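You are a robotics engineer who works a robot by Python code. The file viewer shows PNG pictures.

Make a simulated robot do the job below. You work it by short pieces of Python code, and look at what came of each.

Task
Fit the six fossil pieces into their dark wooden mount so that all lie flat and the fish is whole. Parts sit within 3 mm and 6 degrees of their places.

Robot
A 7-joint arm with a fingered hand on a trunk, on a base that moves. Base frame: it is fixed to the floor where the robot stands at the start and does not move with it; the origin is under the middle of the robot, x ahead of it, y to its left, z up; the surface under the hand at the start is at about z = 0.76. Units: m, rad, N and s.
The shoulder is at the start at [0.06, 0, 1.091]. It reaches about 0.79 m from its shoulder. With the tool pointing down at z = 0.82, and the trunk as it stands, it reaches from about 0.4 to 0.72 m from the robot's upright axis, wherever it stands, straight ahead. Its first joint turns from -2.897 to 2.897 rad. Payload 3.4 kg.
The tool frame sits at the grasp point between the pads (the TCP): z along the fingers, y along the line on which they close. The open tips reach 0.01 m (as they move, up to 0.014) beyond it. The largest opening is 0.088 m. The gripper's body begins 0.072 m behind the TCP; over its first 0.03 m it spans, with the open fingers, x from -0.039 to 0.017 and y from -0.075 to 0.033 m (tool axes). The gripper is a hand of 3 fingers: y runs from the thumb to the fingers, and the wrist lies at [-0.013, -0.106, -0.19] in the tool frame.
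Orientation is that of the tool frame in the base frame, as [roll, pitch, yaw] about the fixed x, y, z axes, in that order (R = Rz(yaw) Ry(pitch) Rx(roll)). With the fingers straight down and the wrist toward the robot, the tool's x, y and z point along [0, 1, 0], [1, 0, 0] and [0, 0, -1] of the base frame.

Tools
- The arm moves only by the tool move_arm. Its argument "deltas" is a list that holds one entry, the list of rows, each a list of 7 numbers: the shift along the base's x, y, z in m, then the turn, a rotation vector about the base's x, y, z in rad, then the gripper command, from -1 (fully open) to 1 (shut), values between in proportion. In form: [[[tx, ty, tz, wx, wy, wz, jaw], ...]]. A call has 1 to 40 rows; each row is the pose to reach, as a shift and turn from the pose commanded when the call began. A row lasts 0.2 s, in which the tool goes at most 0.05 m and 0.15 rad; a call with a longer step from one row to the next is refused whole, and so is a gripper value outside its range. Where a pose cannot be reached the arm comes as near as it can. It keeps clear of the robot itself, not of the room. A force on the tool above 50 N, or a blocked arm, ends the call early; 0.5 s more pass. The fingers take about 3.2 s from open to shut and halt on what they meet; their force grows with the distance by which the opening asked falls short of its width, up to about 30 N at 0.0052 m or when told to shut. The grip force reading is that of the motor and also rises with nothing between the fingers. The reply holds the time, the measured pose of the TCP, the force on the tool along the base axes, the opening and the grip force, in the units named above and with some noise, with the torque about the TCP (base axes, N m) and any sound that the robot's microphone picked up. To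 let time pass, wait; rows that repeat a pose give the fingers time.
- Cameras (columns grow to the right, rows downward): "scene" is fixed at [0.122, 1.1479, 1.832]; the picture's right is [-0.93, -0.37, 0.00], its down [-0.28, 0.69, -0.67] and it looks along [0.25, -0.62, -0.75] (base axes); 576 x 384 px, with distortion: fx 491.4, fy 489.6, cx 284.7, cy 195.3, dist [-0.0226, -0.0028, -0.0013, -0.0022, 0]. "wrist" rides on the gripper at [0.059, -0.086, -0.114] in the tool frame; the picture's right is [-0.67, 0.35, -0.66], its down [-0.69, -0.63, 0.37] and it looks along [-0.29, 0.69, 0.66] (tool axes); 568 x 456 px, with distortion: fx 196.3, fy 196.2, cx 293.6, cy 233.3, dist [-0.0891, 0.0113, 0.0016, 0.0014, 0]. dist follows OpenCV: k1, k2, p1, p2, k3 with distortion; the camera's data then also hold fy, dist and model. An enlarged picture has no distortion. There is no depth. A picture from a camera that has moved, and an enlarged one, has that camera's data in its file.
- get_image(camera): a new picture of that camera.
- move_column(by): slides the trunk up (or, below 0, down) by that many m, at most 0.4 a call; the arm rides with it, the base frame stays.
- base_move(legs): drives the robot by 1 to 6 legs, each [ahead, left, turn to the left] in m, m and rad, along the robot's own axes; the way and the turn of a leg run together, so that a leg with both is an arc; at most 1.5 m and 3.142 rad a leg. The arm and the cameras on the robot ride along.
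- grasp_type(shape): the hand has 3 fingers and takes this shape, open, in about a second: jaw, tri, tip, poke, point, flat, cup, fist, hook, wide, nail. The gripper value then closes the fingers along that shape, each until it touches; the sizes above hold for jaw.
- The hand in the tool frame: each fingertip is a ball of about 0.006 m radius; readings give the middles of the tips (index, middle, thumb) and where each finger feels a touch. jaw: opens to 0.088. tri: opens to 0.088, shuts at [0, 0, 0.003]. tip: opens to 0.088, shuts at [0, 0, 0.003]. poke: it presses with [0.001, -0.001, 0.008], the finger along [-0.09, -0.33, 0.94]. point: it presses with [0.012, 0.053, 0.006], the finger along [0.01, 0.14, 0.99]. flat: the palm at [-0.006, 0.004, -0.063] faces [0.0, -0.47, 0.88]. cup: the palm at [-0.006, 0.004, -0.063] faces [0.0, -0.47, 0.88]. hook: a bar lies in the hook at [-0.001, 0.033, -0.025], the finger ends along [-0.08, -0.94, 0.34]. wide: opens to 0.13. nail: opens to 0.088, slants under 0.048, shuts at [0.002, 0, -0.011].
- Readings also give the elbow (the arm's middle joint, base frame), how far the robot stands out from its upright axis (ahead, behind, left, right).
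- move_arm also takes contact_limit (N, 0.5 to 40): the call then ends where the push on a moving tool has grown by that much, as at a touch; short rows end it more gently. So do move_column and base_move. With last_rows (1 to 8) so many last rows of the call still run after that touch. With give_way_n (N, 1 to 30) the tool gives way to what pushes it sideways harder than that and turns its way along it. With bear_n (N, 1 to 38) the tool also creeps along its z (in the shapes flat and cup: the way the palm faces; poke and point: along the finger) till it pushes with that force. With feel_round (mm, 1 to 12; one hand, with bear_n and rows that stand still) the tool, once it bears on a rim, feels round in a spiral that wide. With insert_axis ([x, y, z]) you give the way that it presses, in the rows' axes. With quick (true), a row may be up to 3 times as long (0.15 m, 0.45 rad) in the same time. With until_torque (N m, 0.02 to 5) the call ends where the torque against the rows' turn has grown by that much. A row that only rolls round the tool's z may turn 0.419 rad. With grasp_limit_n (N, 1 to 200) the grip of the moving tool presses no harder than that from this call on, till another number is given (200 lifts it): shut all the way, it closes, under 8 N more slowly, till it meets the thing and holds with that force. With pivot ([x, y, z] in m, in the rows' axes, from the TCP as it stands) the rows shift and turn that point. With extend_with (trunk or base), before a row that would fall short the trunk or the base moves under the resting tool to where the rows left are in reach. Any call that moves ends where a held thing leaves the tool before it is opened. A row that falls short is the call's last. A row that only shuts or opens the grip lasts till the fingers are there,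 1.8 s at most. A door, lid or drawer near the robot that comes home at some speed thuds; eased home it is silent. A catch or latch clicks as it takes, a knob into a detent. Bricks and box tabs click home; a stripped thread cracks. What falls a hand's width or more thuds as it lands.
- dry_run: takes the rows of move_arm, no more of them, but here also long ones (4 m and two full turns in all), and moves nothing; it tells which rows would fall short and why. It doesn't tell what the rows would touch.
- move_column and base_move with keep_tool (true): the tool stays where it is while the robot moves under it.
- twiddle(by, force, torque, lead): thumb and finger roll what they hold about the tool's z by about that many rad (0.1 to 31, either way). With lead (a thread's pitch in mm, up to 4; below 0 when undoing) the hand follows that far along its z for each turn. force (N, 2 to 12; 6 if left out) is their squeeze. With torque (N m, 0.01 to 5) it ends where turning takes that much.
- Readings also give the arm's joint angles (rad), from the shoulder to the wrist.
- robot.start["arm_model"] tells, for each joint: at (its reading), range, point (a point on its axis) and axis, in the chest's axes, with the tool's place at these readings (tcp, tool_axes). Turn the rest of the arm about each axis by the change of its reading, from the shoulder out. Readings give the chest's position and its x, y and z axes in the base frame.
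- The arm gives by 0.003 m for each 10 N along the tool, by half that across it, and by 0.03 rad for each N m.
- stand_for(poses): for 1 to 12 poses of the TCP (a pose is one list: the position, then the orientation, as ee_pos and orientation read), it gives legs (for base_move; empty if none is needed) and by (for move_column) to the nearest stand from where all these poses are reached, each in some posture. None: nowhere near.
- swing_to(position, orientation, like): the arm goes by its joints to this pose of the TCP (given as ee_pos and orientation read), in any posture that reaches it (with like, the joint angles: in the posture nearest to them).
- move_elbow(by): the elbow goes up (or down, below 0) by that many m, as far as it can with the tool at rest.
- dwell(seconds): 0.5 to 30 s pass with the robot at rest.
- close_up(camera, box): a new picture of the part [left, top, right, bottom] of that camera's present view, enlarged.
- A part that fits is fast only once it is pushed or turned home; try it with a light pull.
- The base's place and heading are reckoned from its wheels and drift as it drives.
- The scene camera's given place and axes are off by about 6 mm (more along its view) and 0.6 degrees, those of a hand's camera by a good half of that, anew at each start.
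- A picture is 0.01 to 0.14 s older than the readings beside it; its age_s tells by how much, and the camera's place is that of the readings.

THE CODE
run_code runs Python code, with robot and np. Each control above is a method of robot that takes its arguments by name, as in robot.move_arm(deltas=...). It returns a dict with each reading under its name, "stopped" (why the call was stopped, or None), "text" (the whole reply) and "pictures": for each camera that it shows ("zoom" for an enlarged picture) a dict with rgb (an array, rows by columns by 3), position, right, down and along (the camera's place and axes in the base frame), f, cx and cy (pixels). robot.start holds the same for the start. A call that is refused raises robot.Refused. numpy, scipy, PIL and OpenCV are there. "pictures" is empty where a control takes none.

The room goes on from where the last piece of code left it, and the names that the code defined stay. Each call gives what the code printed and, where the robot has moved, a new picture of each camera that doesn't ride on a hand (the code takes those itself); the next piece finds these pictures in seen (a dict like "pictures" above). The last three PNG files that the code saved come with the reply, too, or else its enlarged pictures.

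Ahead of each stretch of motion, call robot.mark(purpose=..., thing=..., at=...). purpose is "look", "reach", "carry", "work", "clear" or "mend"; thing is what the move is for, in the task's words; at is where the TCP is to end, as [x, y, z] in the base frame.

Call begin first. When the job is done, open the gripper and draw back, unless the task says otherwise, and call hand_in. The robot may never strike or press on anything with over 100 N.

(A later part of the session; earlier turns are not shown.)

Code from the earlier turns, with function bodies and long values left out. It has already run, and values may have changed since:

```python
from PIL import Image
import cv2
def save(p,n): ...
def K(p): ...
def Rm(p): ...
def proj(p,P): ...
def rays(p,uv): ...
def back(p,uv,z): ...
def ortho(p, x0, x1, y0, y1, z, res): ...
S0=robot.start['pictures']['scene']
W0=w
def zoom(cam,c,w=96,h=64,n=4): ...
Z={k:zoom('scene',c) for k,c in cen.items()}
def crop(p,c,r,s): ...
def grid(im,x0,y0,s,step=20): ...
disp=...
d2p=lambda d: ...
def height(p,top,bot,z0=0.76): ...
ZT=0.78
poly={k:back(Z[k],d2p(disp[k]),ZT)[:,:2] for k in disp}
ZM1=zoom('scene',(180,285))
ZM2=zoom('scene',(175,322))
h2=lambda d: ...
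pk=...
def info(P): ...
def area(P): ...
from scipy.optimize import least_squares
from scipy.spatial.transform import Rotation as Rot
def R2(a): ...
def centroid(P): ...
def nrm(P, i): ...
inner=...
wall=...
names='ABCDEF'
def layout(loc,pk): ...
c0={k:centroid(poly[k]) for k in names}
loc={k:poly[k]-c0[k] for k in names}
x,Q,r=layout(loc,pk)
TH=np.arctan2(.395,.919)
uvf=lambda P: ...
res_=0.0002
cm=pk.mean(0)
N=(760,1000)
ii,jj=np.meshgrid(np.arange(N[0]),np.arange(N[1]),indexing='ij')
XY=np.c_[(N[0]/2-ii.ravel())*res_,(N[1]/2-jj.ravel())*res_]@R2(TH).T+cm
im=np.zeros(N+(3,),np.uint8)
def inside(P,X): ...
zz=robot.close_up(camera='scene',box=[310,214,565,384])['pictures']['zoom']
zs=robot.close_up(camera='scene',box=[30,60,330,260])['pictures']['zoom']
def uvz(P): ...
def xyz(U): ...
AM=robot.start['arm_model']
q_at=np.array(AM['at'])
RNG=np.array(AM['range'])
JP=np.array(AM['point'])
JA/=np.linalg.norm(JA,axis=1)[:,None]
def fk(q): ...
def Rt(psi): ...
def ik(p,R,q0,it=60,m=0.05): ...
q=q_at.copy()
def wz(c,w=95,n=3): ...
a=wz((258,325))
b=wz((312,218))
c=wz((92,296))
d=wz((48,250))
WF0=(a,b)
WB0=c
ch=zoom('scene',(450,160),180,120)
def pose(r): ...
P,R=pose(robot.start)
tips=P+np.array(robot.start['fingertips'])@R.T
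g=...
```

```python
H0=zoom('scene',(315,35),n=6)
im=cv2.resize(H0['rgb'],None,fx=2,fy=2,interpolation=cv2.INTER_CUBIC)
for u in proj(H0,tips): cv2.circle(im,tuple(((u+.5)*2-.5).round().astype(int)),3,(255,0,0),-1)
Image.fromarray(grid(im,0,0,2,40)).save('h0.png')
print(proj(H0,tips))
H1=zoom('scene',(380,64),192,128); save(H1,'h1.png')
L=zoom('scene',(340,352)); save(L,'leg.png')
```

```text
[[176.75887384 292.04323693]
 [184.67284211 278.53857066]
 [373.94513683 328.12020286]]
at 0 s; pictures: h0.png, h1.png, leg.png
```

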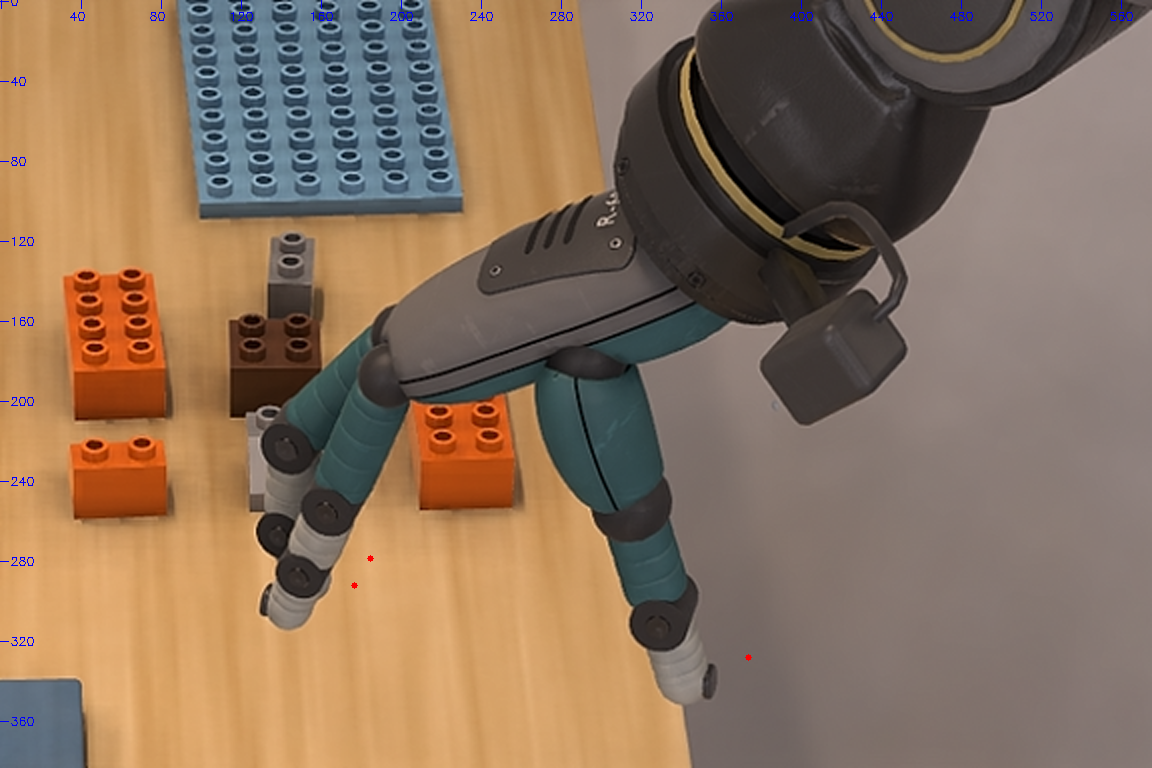

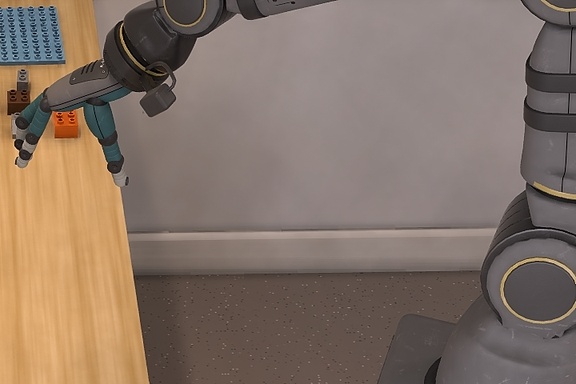

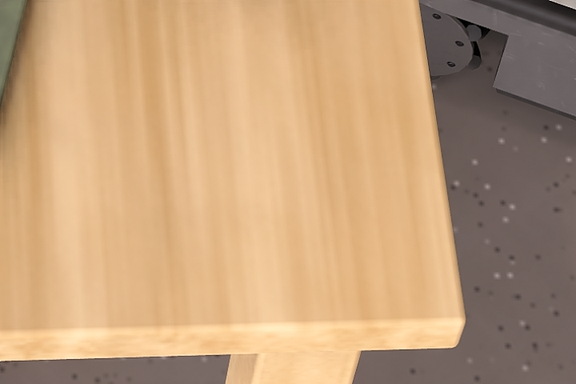

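```python
Bw=np.array([(426,118),(435,284),(380,323),(140,306),(135,289),(294,101)],float)
Pw=back(WB0,Bw,.78)[:,:2]
print(uvf(Pw-poly['B']).round(4),info(Pw))
Cw=np.array([(810-568,582-453),(783-568,745-453)],float)
print(uvf(back(d,Cw,.78)[:,:2]-poly['C'][:2]).round(4)); WC0=d
e1=wz((385,330)); e2=wz((110,195)); e3=wz((265,120),140)
s1=zoom('scene',(250,160)); 
Image.fromarray(grid(cv2.resize(e1['rgb'],None,fx=2,fy=2,interpolation=cv2.INTER_CUBIC),0,0,2,40)).save('e1.png')
Image.fromarray(grid(cv2.resize(e2['rgb'],None,fx=2,fy=2,interpolation=cv2.INTER_CUBIC),0,0,2,40)).save('e2.png')
Image.fromarray(grid(cv2.resize(s1['rgb'],None,fx=2,fy=2,interpolation=cv2.INTER_CUBIC),0,0,2,40)).save('s1.png')
def pz(u,v,z,phi): return [*xyz([u,v,z])[0],*Rot.from_matrix(Rt(TH+np.radians(phi))).as_euler('xyz')]
du=-0.014
r=robot.stand_for(poses=[pz(.442+du,.287,.78,-43)]); print(r['text'])
r=robot.stand_for(poses=[pz(.793+du,.352,.79,5),pz(.435+du,.407,.78,125),pz(.791+du,.457,.79,-4),pz(.492+du,.011,.78,-62),pz(.782+du,.41,.79,-2),pz(.453+du,.113,.78,-136)]); print(r['text'])
r=robot.stand_for(poses=[pz(.838+du,.455,.79,83),pz(.807+du,.236,.78,4),pz(.841+du,.356,.79,104),pz(.458+du,-.099,.78,3),pz(.833+du,.406,.79,-5)]); print(r['text'])
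```

```text
[[-0.0151  0.0075]
 [-0.018   0.0065]
 [-0.0154  0.0084]
 [-0.0153  0.0087]
 [-0.0144  0.0085]
 [-0.0144  0.0086]] (array([53.2, 14.2, 48.7,  4.9, 54.6, 30.6]), array([111.8, 121.2, 123.7, 125.7, 137.6, 100. ]), array([-130.2,  171. ,  114.7,   60.3,   18. ,  -62. ]))
[[-0.0131  0.0101]
 [-0.0134  0.0099]]
legs: [[0.0, 0.075, 0.0]]
by: 0.0
legs: [[0.075, 0.3, 0.0]]
by: 0.0
legs: [[0.225, 0.375, 0.0]]
by: 0.0
at 0 s; pictures: scene, e1.png, e2.png, s1.png
```

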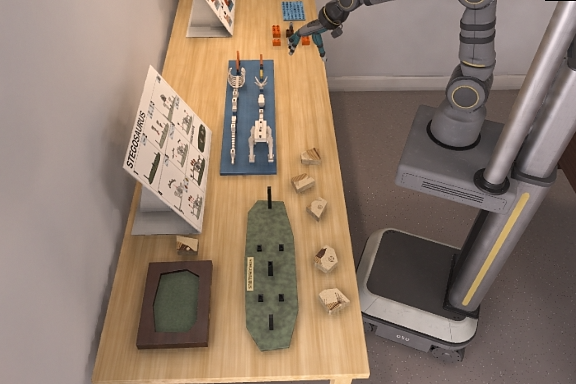

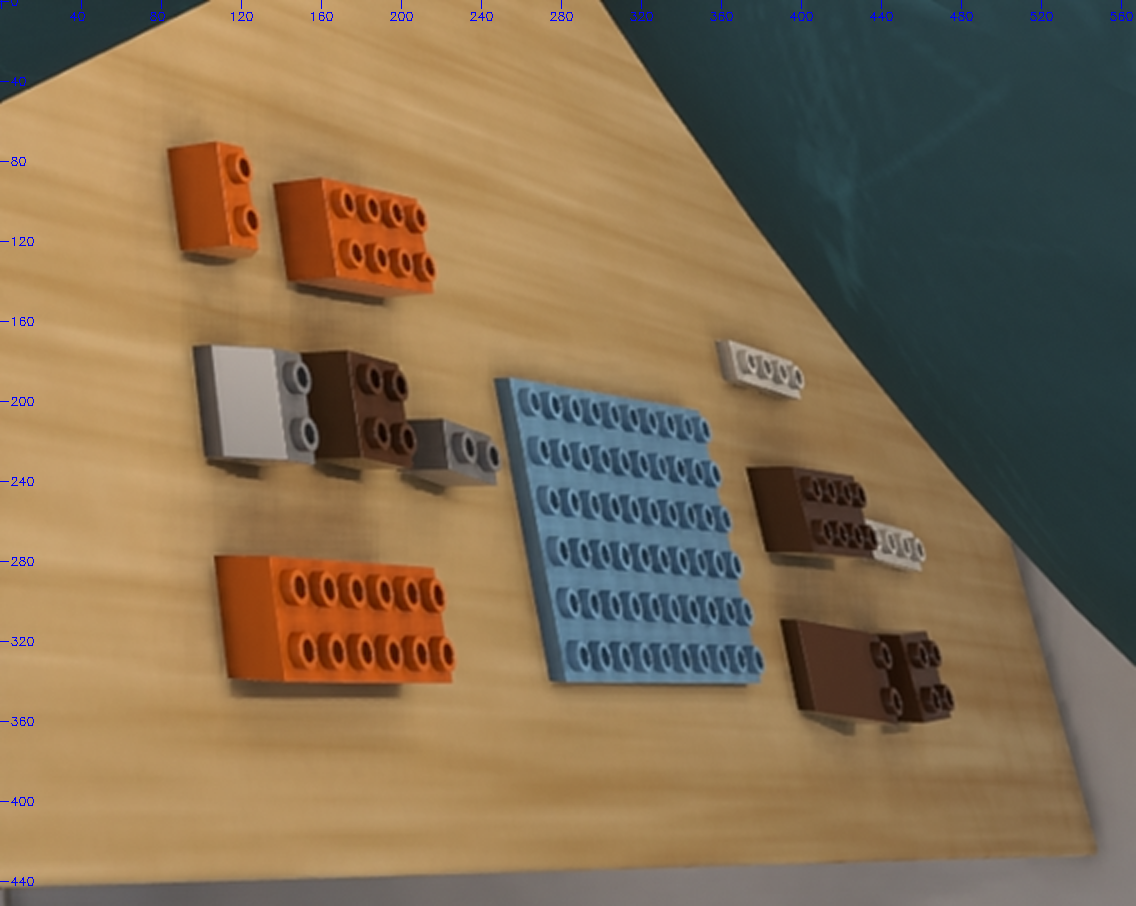

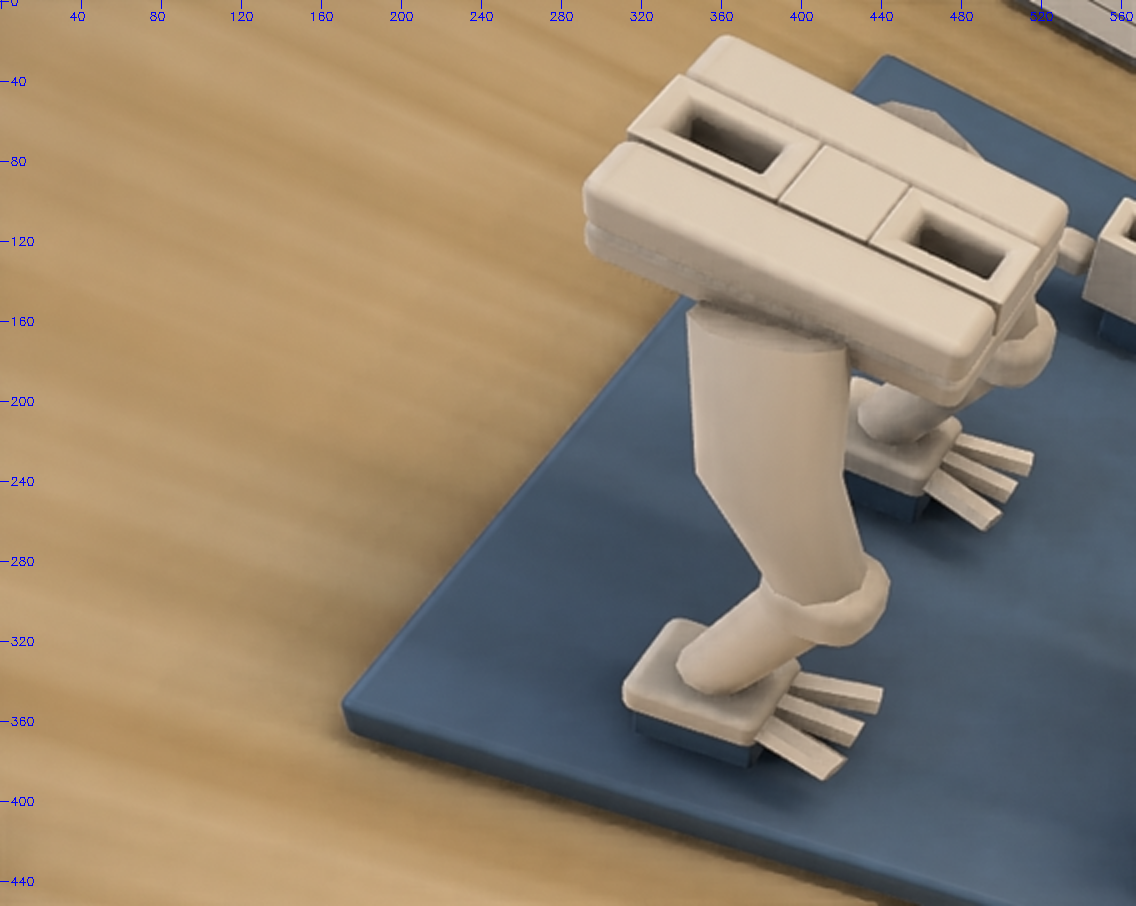

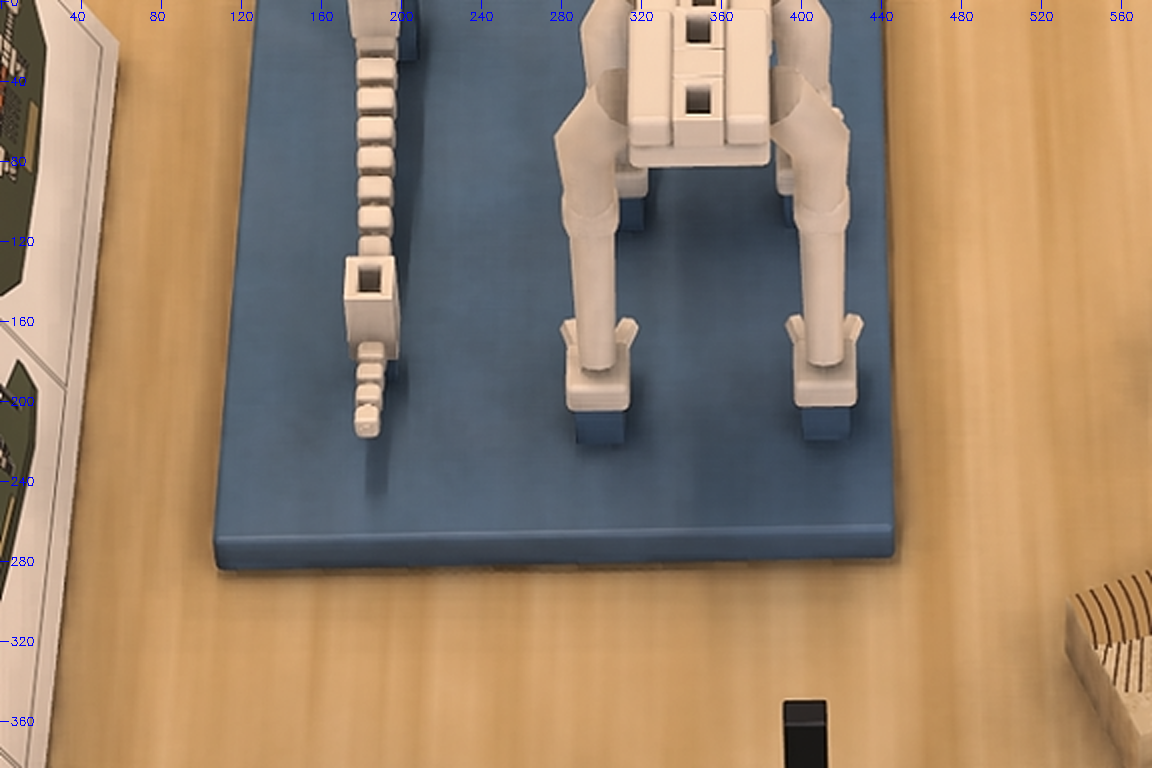

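```python
def orth(M):
    U,_,V=np.linalg.svd(M); return U@V
def corr(p,c):
    # c: shift (camera axes), turn (camera axes)
    q=dict(p); R=orth(Rm(p)); q['position']=p['position']+R.T@c[:3]
    R=cv2.Rodrigues(np.array(c[3:6],float))[0].T@R
    q['right'],q['down'],q['along']=R; return q
pairs=[(s1,h2((698,99.7)),e2,h2((728.3,138.3)),1),(s1,h2((699,28)),e2,h2((955.3,246)),1),(s1,h2((893,525)),e2,h2((343,705)),.4),(s1,h2((215,537)),e2,h2((886,55)),.4)]
for a_,b_ in [((94,446),(244,166)),((142,444),(252,220)),((95,349),(348,202)),((141,347),(357,253)),((85,276),(420,217)),((131,274),(429,267)),((218,182),(534,401)),((439,177),(584,656))]: pairs.append((H0,h2(a_),e1,h2(b_),1))
for i in (0,2,3,4,5): pairs.append((Z['B'],d2p(disp['B'][i]),WB0,Bw[i],.6))
for i in (0,1): pairs.append((Z['C'],d2p(disp['C'][i]),WC0,Cw[i],.6))
P0,R0=pose(robot.start); tips=P0+np.array(robot.start['fingertips'])@R0.T
def tri(obs):
    A=np.zeros((3,3)); b=np.zeros(3)
    for p,uv in obs:
        r=rays(p,uv)[0]; r/=np.linalg.norm(r); M=np.eye(3)-np.outer(r,r); A+=M; b+=M@p['position']
    return np.linalg.solve(A,b)
X0=np.array([tri([(a,b),(c,d)]) for a,b,c,d,_ in pairs])
def res(x,wt):
    cs,cw=x[:6],x[6:12]; X=x[12:].reshape(-1,3); r=[]
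    r+=list((proj(corr(H0,cs),tips[[0,2]])-h2([(289,607),(682,680)])).ravel()/1.)
    r+=list(wt*(proj(corr(WF0[1],cw),tips[:2])-[(197,249),(257,312)]).ravel()/3)
    r+=list(wt*(proj(corr(WF0[0],cw),tips[2])-[(226,252)]).ravel()/4)
    for (a,b,c,d,w),Xi in zip(pairs,X):
        r+=list(w*(proj(corr(a,cs),Xi)[0]-b)/.5)+list(w*(proj(corr(c,cw),Xi)[0]-d)/.5)
    r+=list(cs/[.006,.006,.012,.01,.01,.01])+list(cw/[.004,.004,.007,.006,.006,.006])
    return np.array(r)
for wt in (1e-3,1):
    s=least_squares(res,np.r_[np.zeros(12),X0.ravel()],args=(wt,),x_scale=1e-3)
    print((s.x[:12]*1000).round(1)); print(s.fun.round(1)); print(uvz(s.x[12:].reshape(-1,3)).round(4))
CS,CW=s.x[:6].copy(),s.x[6:12].copy()
print(WF0[0]['cx'],WF0[0]['cy'],WF0[0]['f'],WF0[1]['cx'],WF0[1]['cy'],WF0[1]['f'])
```

```text
[ 1.7 -2.8 -2.8  1.  10.3 -1.6  0.7  0.7 -2.7  1.1  5.5 -0.2]
[ 0.1 -0.3 -0.   0.2  0.   0.   0.   0.   0.  -0.  -0.2 -0.1 -0.1  0.1
 -0.1 -0.  -0.   0.   0.2  0.1  0.  -0.1  0.1  0.1  0.1 -0.1 -0.  -0.2
 -0.2  0.  -0.  -0.1 -0.1  0.   0.  -0.2 -0.2  0.   0.  -0.2 -0.2  0.
 -0.   0.2  0.2  0.  -0.1  0.4  0.4  0.  -0.1  0.2  0.2  0.   0.1 -0.1
 -0.1 -0.   1.3  0.4  0.3 -0.7  0.2  0.   0.  -0.1  0.2  0.   0.  -0.1
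 -1.4 -0.2 -0.1  0.6  0.6  0.2  0.1 -0.3  0.3  0.1  0.1 -0.1 -0.9 -0.2
 -0.1  0.4  0.3 -0.5 -0.2  0.1  1.  -0.2  0.2  0.2 -0.4  0.2  0.9 -0. ]
[[ 0.5957 -0.0553  0.9016]
 [ 0.5956 -0.081   0.9019]
 [ 0.5499 -0.03    0.7817]
 [ 0.7198 -0.0294  0.7814]
 [ 0.5454 -0.755   0.7932]
 [ 0.5293 -0.7568  0.7927]
 [ 0.5441 -0.8173  0.7931]
 [ 0.5284 -0.8197  0.7923]
 [ 0.5469 -0.8667  0.7924]
 [ 0.5309 -0.8694  0.7915]
 [ 0.498  -0.9574  0.7781]
 [ 0.4179 -0.9619  0.7773]
 [ 0.4737 -0.1021  0.7912]
 [ 0.4153 -0.1179  0.7926]
 [ 0.4142 -0.0705  0.7919]
 [ 0.4179 -0.0676  0.7918]
 [ 0.4711 -0.0725  0.7917]
 [ 0.5078  0.0052  0.7914]
 [ 0.4643 -0.0139  0.7918]]
[-0.3 -5.2  5.1  1.  10.7  2.8  3.5  4.9  7.6 -3.6  6.1 -1.6]
[-0.2 -0.4  1.1 -0.5  0.2  0.7 -0.4  0.7 -0.4 -1.5 -0.1 -0.1 -0.   0.1
  0.   0.   0.  -0.   0.4  0.2  0.1 -0.2  1.   0.8  0.8 -0.8 -0.  -0.1
 -0.1  0.  -0.  -0.2 -0.2  0.   0.  -0.1 -0.1  0.   0.  -0.2 -0.2  0.
 -0.1  0.5  0.5  0.  -0.1  0.6  0.6  0.  -0.1  0.2  0.2  0.   0.3 -0.5
 -0.5 -0.2  1.1  0.3  0.2 -0.5 -0.3 -0.  -0.   0.1 -0.2 -0.  -0.   0.1
 -1.9 -0.2 -0.2  0.8  0.4  0.1  0.1 -0.2  0.4  0.1  0.1 -0.2 -1.1 -0.2
 -0.2  0.5 -0.  -0.9  0.4  0.1  1.1  0.3  0.9  1.2  1.1 -0.6  1.  -0.3]
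[[ 0.5964 -0.0655  0.8948]
 [ 0.5961 -0.0912  0.8952]
 [ 0.5507 -0.04    0.7744]
 [ 0.7207 -0.0401  0.7739]
 [ 0.5438 -0.7625  0.7887]
 [ 0.5277 -0.764   0.7884]
 [ 0.5423 -0.8242  0.7888]
 [ 0.5265 -0.8262  0.7883]
 [ 0.545  -0.8734  0.7883]
 [ 0.5289 -0.8755  0.7876]
 [ 0.4958 -0.9618  0.7752]
 [ 0.4162 -0.9601  0.7774]
 [ 0.4743 -0.112   0.7839]
 [ 0.4158 -0.1277  0.7851]
 [ 0.4148 -0.0801  0.7844]
 [ 0.4185 -0.0773  0.7843]
 [ 0.4717 -0.0823  0.7843]
 [ 0.5087 -0.0047  0.784 ]
 [ 0.4651 -0.0236  0.7844]]
490.3 -293.8 1067.7 174.0 318.2 1148.9
at 0 s; pictures: none, as the robot has not moved
```

```python
ZT=0.784
disp['B'][1]=(405,156)
poly={k:back(corr(Z[k],CS),d2p(disp[k]),ZT)[:,:2] for k in disp}
ZR=ZT+.0055
pk=np.vstack([back(corr(ZM1,CS),h2([(345,238),(656,186),(806,272)]),ZR),back(corr(ZM2,CS),h2([(836,368),(725,507),(338,502),(308,182)]),ZR)])[:,:2]
outer=np.vstack([back(corr(ZM1,CS),h2([(208,113),(953,86)]),ZR),back(corr(ZM2,CS),h2([(952,620),(111,655)]),ZR)])[:,:2]
c0={k:centroid(poly[k]) for k in names}; loc={k:poly[k]-c0[k] for k in names}
LX,Q,r=layout(loc,pk); print(LX[18:],np.abs(r).max())
GE=dict(E=(5,2),F=(3,0),C=(0,2),D=(1,3),A=(3,1),B=(5,2)) # finger edge, thumb edge
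wrap=lambda a:(a+np.pi)%(2*np.pi)-np.pi
ang=lambda v:np.arctan2(v[1],v[0])
def grasp(k,f=0.25,off=0.):
    P=loc[k]; i,j=GE[k]; nf,nt=nrm(P,i),nrm(P,j)
    a=ang(nf)+f*wrap(ang(-nt)-ang(nf)); y=np.array([np.cos(a),np.sin(a)]); x=np.array([-y[1],y[0]]); o=off*x
    tf=((P[i]-o)@nf)/(y@nf); tt=((P[j]-o)@nt)/(y@nt)
    pf,pt=o+tf*y,o+tt*y; n=len(P)
    m=[np.linalg.norm(pf-P[i]),np.linalg.norm(pf-P[(i+1)%n]),np.linalg.norm(pt-P[j]),np.linalg.norm(pt-P[(j+1)%n])]
    return (pf+pt)/2,a,tf-tt,(np.array(m)*1000).round(1),np.degrees(wrap(ang(-nt)-ang(nf))).round(1)
for i,k in enumerate(names):
    g=grasp(k); print(k,uvf(c0[k]+g[0]).round(3),'phi',np.degrees(wrap(g[1]-TH)).round(1),'->',uvf(LX[3*i:3*i+2]+R2(LX[3*i+2])@g[0]).round(3),np.degrees(wrap(g[1]+LX[3*i+2]-TH)).round(1),g[2:])
LAST=robot.start; JAW=-1.0
gv=lambda w:float(np.clip(1-2*w/0.088,-1,1))
def psi_of(R): return np.arctan2(R[1,1],R[0,1])
def path(P,R,pts,Rg,dpsi=None,vmax=.04,wmax=.13,jaw=None,rot=(0,1),smooth=.04,jw=(0,1)):
    # flowing path through pts; turn by dpsi about z on the way and end at orientation Rg
    pts=np.vstack([P,pts]); L=np.r_[0,np.cumsum(np.linalg.norm(np.diff(pts,axis=0),axis=1)+1e-9)]
    s=np.linspace(0,1,801); C=np.c_[[np.interp(s*L[-1],L,pts[:,i]) for i in range(3)]].T
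    if len(pts)>2 and smooth>0:
        h=min(390,max(1,int(smooth/L[-1]*800))); E=np.vstack([2*C[0]-C[h:0:-1],C,2*C[-1]-C[-2:-h-2:-1]]); ker=np.hanning(2*h+1); ker/=ker.sum()
        C=np.c_[[np.convolve(E[:,i],ker,'valid') for i in range(3)]].T
    d0=wrap(psi_of(Rg)-psi_of(R)); dp=d0 if dpsi is None else d0+2*np.pi*np.round((dpsi-d0)/(2*np.pi))
    rest=Rot.from_matrix(Rot.from_rotvec([0,0,-dp]).as_matrix()@Rg@R.T).as_rotvec()
    f=np.clip((s-rot[0])/(rot[1]-rot[0]),0,1); f=.5*f+.5*f*f*(3-2*f)
    cost=np.r_[0,np.cumsum(np.maximum(np.linalg.norm(np.diff(C,axis=0),axis=1)/vmax,np.diff(f)*np.hypot(dp,np.linalg.norm(rest))/wmax)+1e-9)]
    n=1
    while True:
        w=np.minimum(1,np.minimum(np.arange(1,n+1),np.arange(n,0,-1))/2.5)
        if w.sum()>=cost[-1]: break
        n+=1
    si=np.interp(np.cumsum(w)/w.sum()*cost[-1],cost,s); rows=[]
    for t in si:
        p=np.array([np.interp(t,s,C[:,i]) for i in range(3)]); ff=np.interp(t,s,f)
        rv=(Rot.from_rotvec([0,0,dp*ff])*Rot.from_rotvec(rest*ff)).as_rotvec()
        if abs(dp*ff)>np.pi and rv[2]*dp<0: a=np.linalg.norm(rv); rv=rv/a*(a-2*np.pi)
        j=JAW if jaw is None else JAW+(jaw-JAW)*np.clip((t-jw[0])/(jw[1]-jw[0]),0,1)
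        rows.append([*map(float,p-P),*map(float,rv),float(j)])
    return rows
g=grasp('E'); pE=np.r_[c0['E']+g[0],ZT]
P,R=pose(LAST)
rows=path(P,R,[pE+[.03,-.06,.14],pE+[0,0,.06],pE],Rt(g[1]),jaw=gv(.074),rot=(0,.8))
print(len(rows)); print(robot.dry_run(deltas=[rows])['text'])
```

```text
[0.0010536  0.00107964] 0.6411601704727676
A [0.791 0.229] phi 6.0 -> [0.828 0.347] 106.0 (np.float64(0.05453601615159731), array([19. , 31.7, 10.6, 26.3]), np.float64(-8.0))
B [ 0.444 -0.103] phi 4.5 -> [0.823 0.398] -3.7 (np.float64(0.05873435384754535), array([18.3, 11.2, 23.4, 25. ]), np.float64(-4.6))
C [0.477 0.006] phi -64.4 -> [0.77  0.402] -4.5 (np.float64(0.044555753007314326), array([24.4, 23.8, 34. , 30.1]), np.float64(8.6))
D [0.436 0.106] phi -133.9 -> [0.826 0.451] 85.1 (np.float64(0.058041376759524324), array([17.5,  9.3, 28.7, 23.2]), np.float64(-10.6))
E [0.428 0.283] phi -42.1 -> [0.777 0.344] 6.1 (np.float64(0.05444808544445514), array([20. , 31.8,  9. , 27.8]), np.float64(-5.7))
F [0.425 0.399] phi 120.9 -> [0.775 0.456] -8.0 (np.float64(0.05816049006019365), array([29.6, 23.9, 24.6,  4.9]), np.float64(13.1))
18
every row is in reach
fingertips at the last pose, as now bent (base frame): [[0.33, 0.418, 0.782], [0.326, 0.404, 0.781], [0.235, 0.445, 0.783]]
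at 0 s; pictures: scene
```

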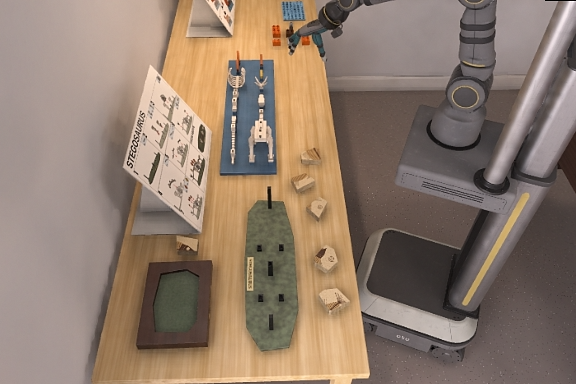

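```python
LOG=[]
def show(r):
    P,R=pose(r)
    print('t',r['time_s'],'uvz',uvz(P)[0].round(4),'phi',np.degrees(wrap(psi_of(R)-TH)).round(1),'zax',R[:,2].round(3),'F',r['ft_force'],'M',r['moment'],'w',r['gripper_width'],'gf',r['grasp_force'],'stop',r['stopped'])
    print('  tips',np.array(r['fingertips']).tolist(),'q',np.array(r['joint angles']).tolist(),'elb',uvz(r['elbow'])[0].round(3),'chest',r['chest position'],{k:v for k,v in r.items() if k not in robot.start})
def run(rows,**kw):
    global LAST,JAW
    r=robot.move_arm(deltas=[rows],**kw); LAST=r; JAW=rows[-1][6]; LOG.append(r); show(r); return r
def go(pts,Rg,kw={},extra=0,**k):
    P,R=pose(LAST); rows=path(P,R,pts,Rg,**k); return run(rows+[rows[-1]]*extra,**kw)
robot.mark(purpose='reach',thing='fossil piece with the jaw',at=pE.round(4).tolist())
r=go([pE+[.04,-.08,.13],pE+[0,0,.045]],Rt(g[1]),jaw=gv(.072),rot=(0,.85),smooth=.08)
print(r['text']); print(r['pictures'].keys())
W1=robot.get_image(camera='wrist')['pictures']['wrist']; R1=r
Image.fromarray(cv2.resize(W1['rgb'],None,fx=2,fy=2,interpolation=cv2.INTER_CUBIC)).save('w.png')
P,R=pose(r); print(R.T@(W1['position']-P),Rm(W1)@R)
```

```text
t 4.6 uvz [0.4296 0.2846 0.83  ] phi -42.1 zax [ 0.004  0.002 -1.   ] F [-0.9, 0.4, -0.4] M [0.04, -0.03, 0.02] w 0.0715 gf 0.0 stop None
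  tips [[0.0057, 0.0426, 0.0025], [-0.0096, 0.0421, 0.0029], [-0.0001, -0.0433, 0.0027]] q [-0.995, 0.979, 0.447, 1.468, -1.168, 1.176, 2.327] elb [0.241 0.117 1.208] chest [-0.0004, 0.0013, 1.0905] {"joints allow a turn about the tool's z of": [1.047, -3.665]}
time_s: 4.6
ee_pos: [0.2823, 0.4311, 0.83]
orientation: [3.138, -0.003, 1.242]
ft_force: [-0.9, 0.4, -0.4]
moment: [0.04, -0.03, 0.02]
gripper_width: 0.0715
grasp_force: 0.0
shape: jaw
fingertips: [[0.0057, 0.0426, 0.0025], [-0.0096, 0.0421, 0.0029], [-0.0001, -0.0433, 0.0027]]
joint angles: [-0.995, 0.979, 0.447, 1.468, -1.168, 1.176, 2.327]
elbow: [0.1751, 0.2031, 1.2084]
joints allow a turn about the tool's z of: [1.047, -3.665]
trunk travel left (down, up): [-0.564, 0.026]
robot x, y, heading: [0.0008, 0.0003, -0.001]
stands out: [0.34, 0.245, 0.539, 0.236]
chest position: [-0.0004, 0.0013, 1.0905]
chest axes: [[1.0, 0.0, 0.0005], [0.0, 1.0, -0.0014], [-0.0005, 0.0014, 1.0]]
dict_keys([])
[ 0.05832872 -0.08510893 -0.111132  ] [[-0.66815993  0.34817805 -0.6575608 ]
 [-0.6863218  -0.6297143   0.3640827 ]
 [-0.28724094  0.69447713  0.6597405 ]]
at 5 s; pictures: scene, w.png
```

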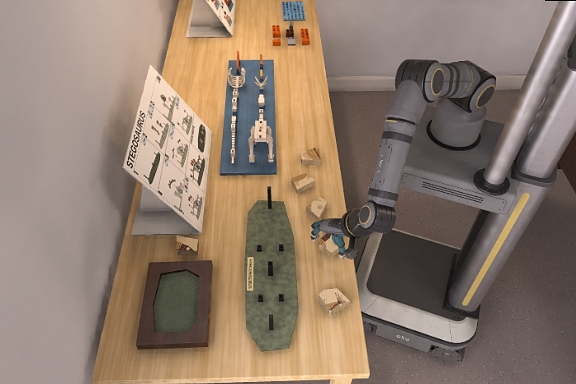

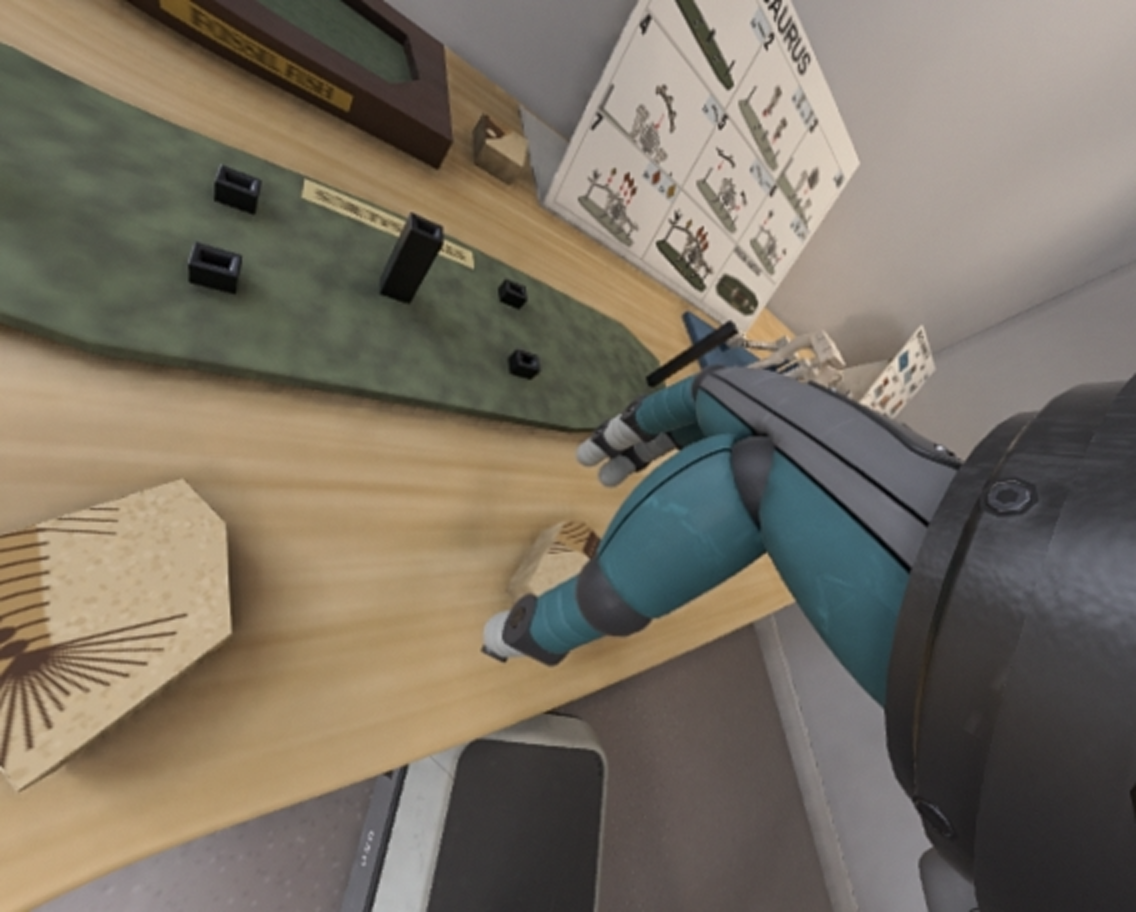

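```python
def draw(p,items,s=2,gridstep=40):
    im=cv2.resize(p['rgb'],None,fx=s,fy=s,interpolation=cv2.INTER_CUBIC)
    for X,col,closed in items:
        X=np.atleast_2d(X)
        if ((X-p['position'])@p['along']).min()<0.02: continue
        u=((proj(p,X)+.5)*s-.5)
        if np.abs(u).max()>1e5: continue
        if closed: cv2.polylines(im,[(u*16).round().astype(np.int32)],True,col,1,cv2.LINE_AA,4)
        else:
            for v in u: cv2.circle(im,tuple(v.round().astype(int)),3,col,-1)
    return grid(im,0,0,s,gridstep)
at=lambda P,z:np.c_[P,np.full(len(P),z)]
def tipsw(r): P,R=pose(r); return P+np.array(r['fingertips'])@R.T
it=[(at(poly[k],ZT),(255,0,0),1) for k in names]+[(at(pk,ZR),(0,255,0),1),(at(outer,ZR),(0,255,0),1),(tipsw(LAST),(0,0,255),0)]
Image.fromarray(draw(corr(W1,CW),it)).save('a.png')
SE1=zoom('scene',(330,246)); Image.fromarray(draw(corr(SE1,CS),it)).save('b.png')
WE1=wz((280,275),130); Image.fromarray(draw(corr(WE1,CW),it)).save('c.png')
```

```text
at 5 s; pictures: a.png, b.png, c.png
```

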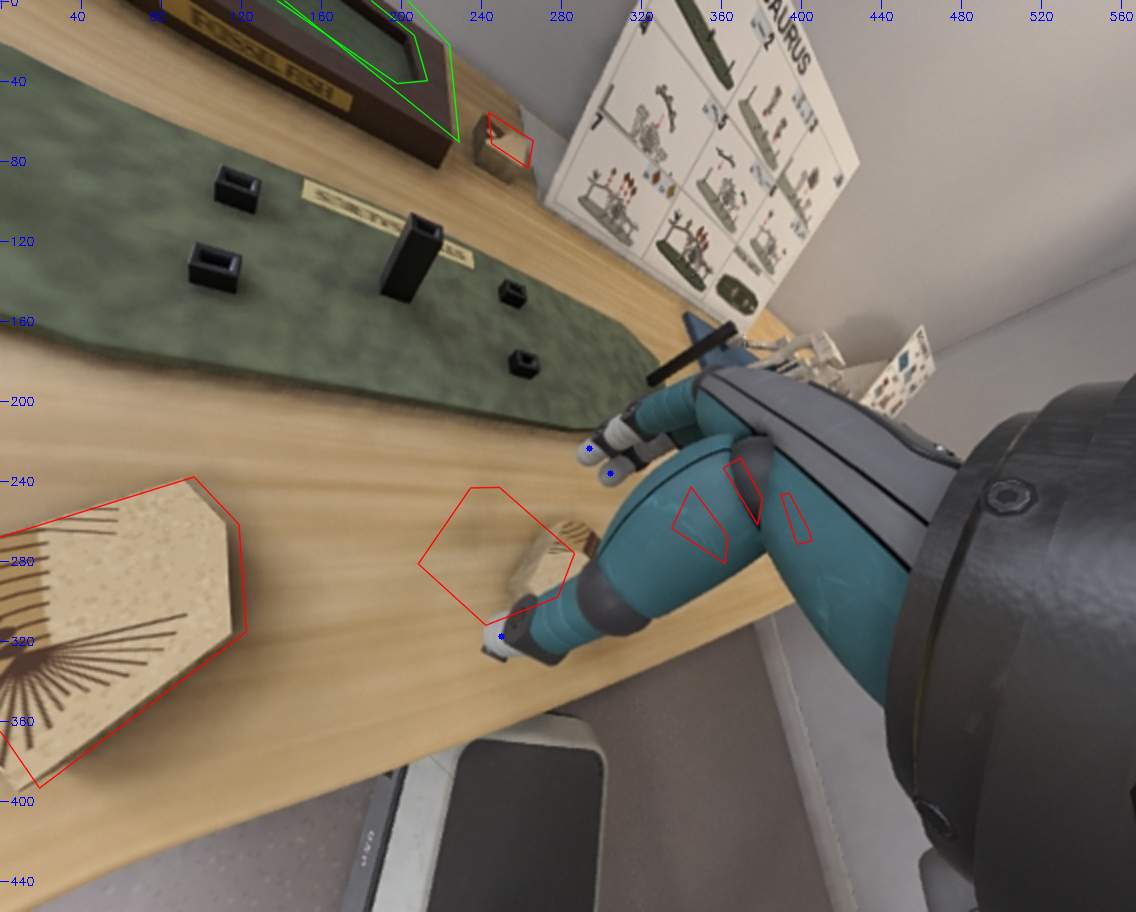

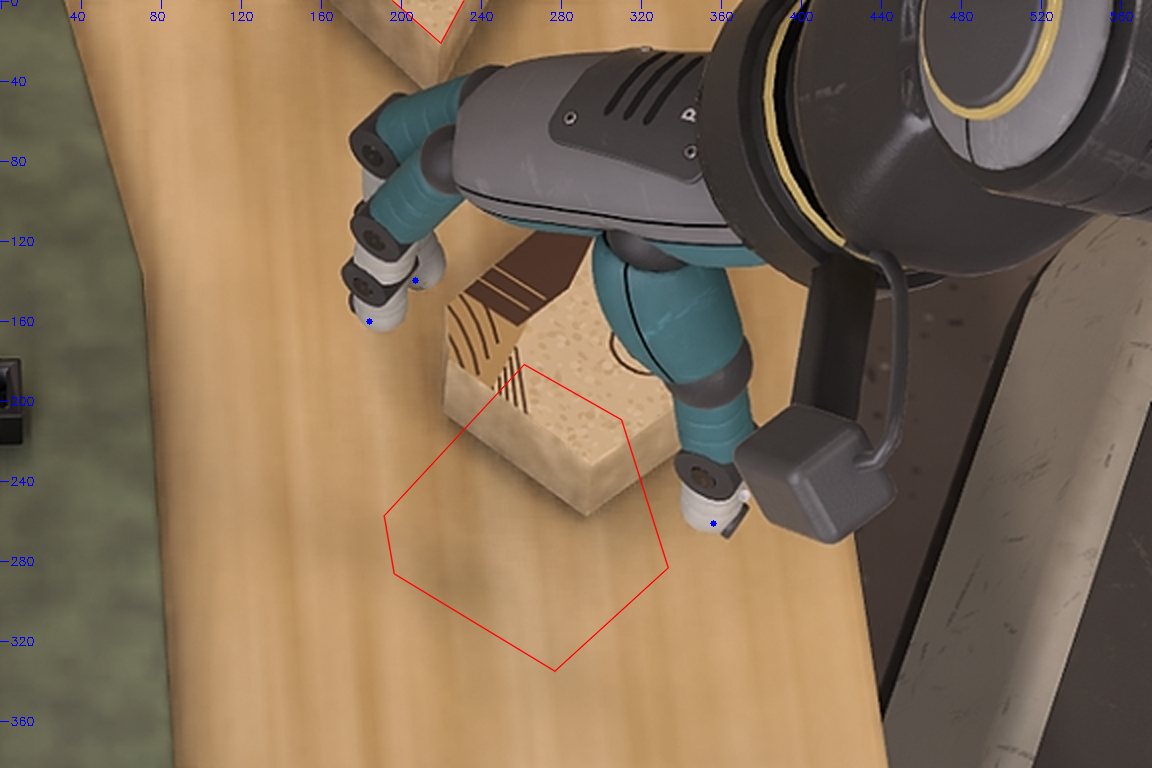

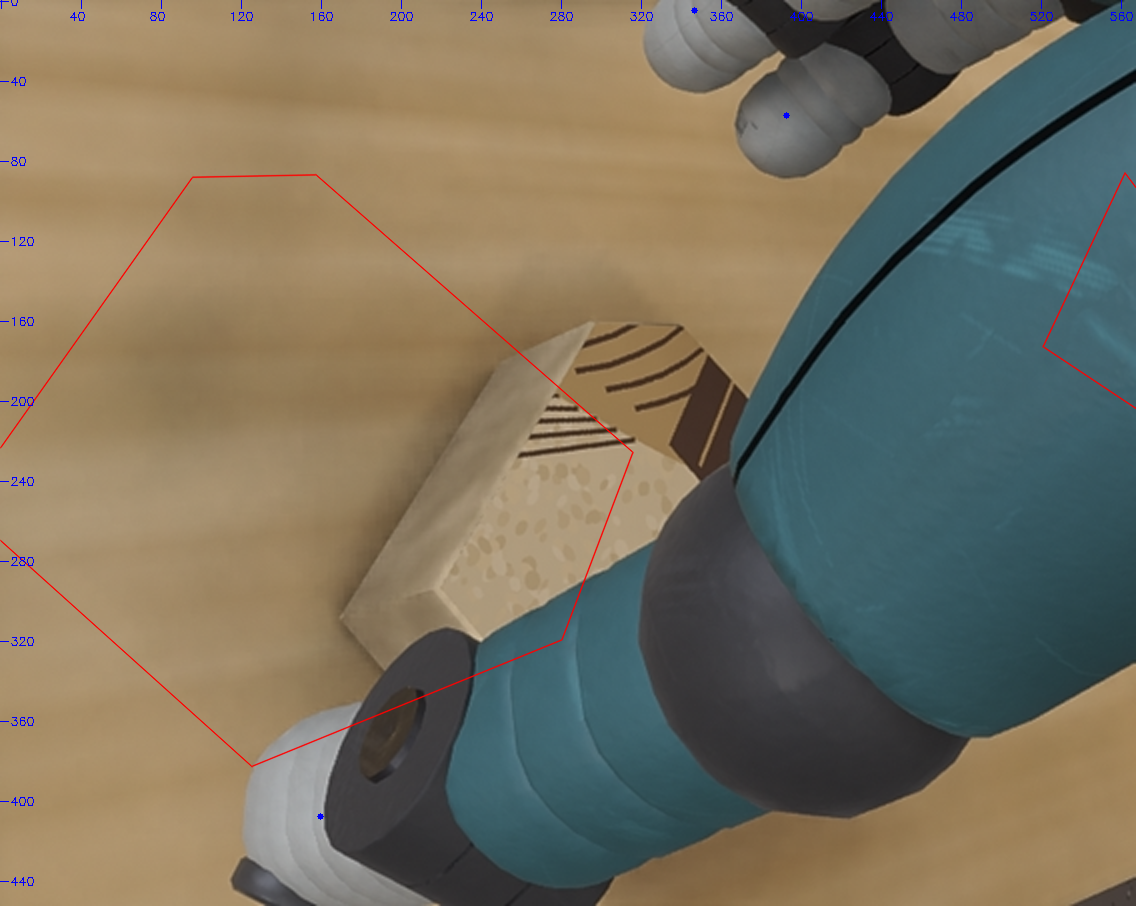

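```python
S1=robot.get_image(camera='scene')['pictures']['scene']
df=np.abs(S1['rgb'].astype(int)-S0['rgb'].astype(int)).clip(0,80)*3
Image.fromarray(cv2.resize(df.astype(np.uint8),None,fx=2,fy=2)).save('a.png')
WF1a=wz((85,280)); WF1b=wz((48,360)); WM1=wz((235,55)); WT1=wz((305,228)); WT1b=wz((255,315)); WS1=wz((395,115),130)
def tile(ps,n=2):
    ims=[]
    for p in ps:
        im=np.zeros((456,576,3),np.uint8); h,w=p['rgb'].shape[:2]; im[:h,:w]=p['rgb']; ims.append(grid(im,0,0,1,50))
    while len(ims)%n: ims.append(np.zeros((456,576,3),np.uint8))
    return np.vstack([np.hstack(ims[i:i+n]) for i in range(0,len(ims),n)])
Image.fromarray(tile([WF1a,WF1b,WT1,WT1b])).save('b.png')
Image.fromarray(draw(WM1,[])).save('c.png')
```

```text
at 5 s; pictures: a.png, b.png, c.png
```

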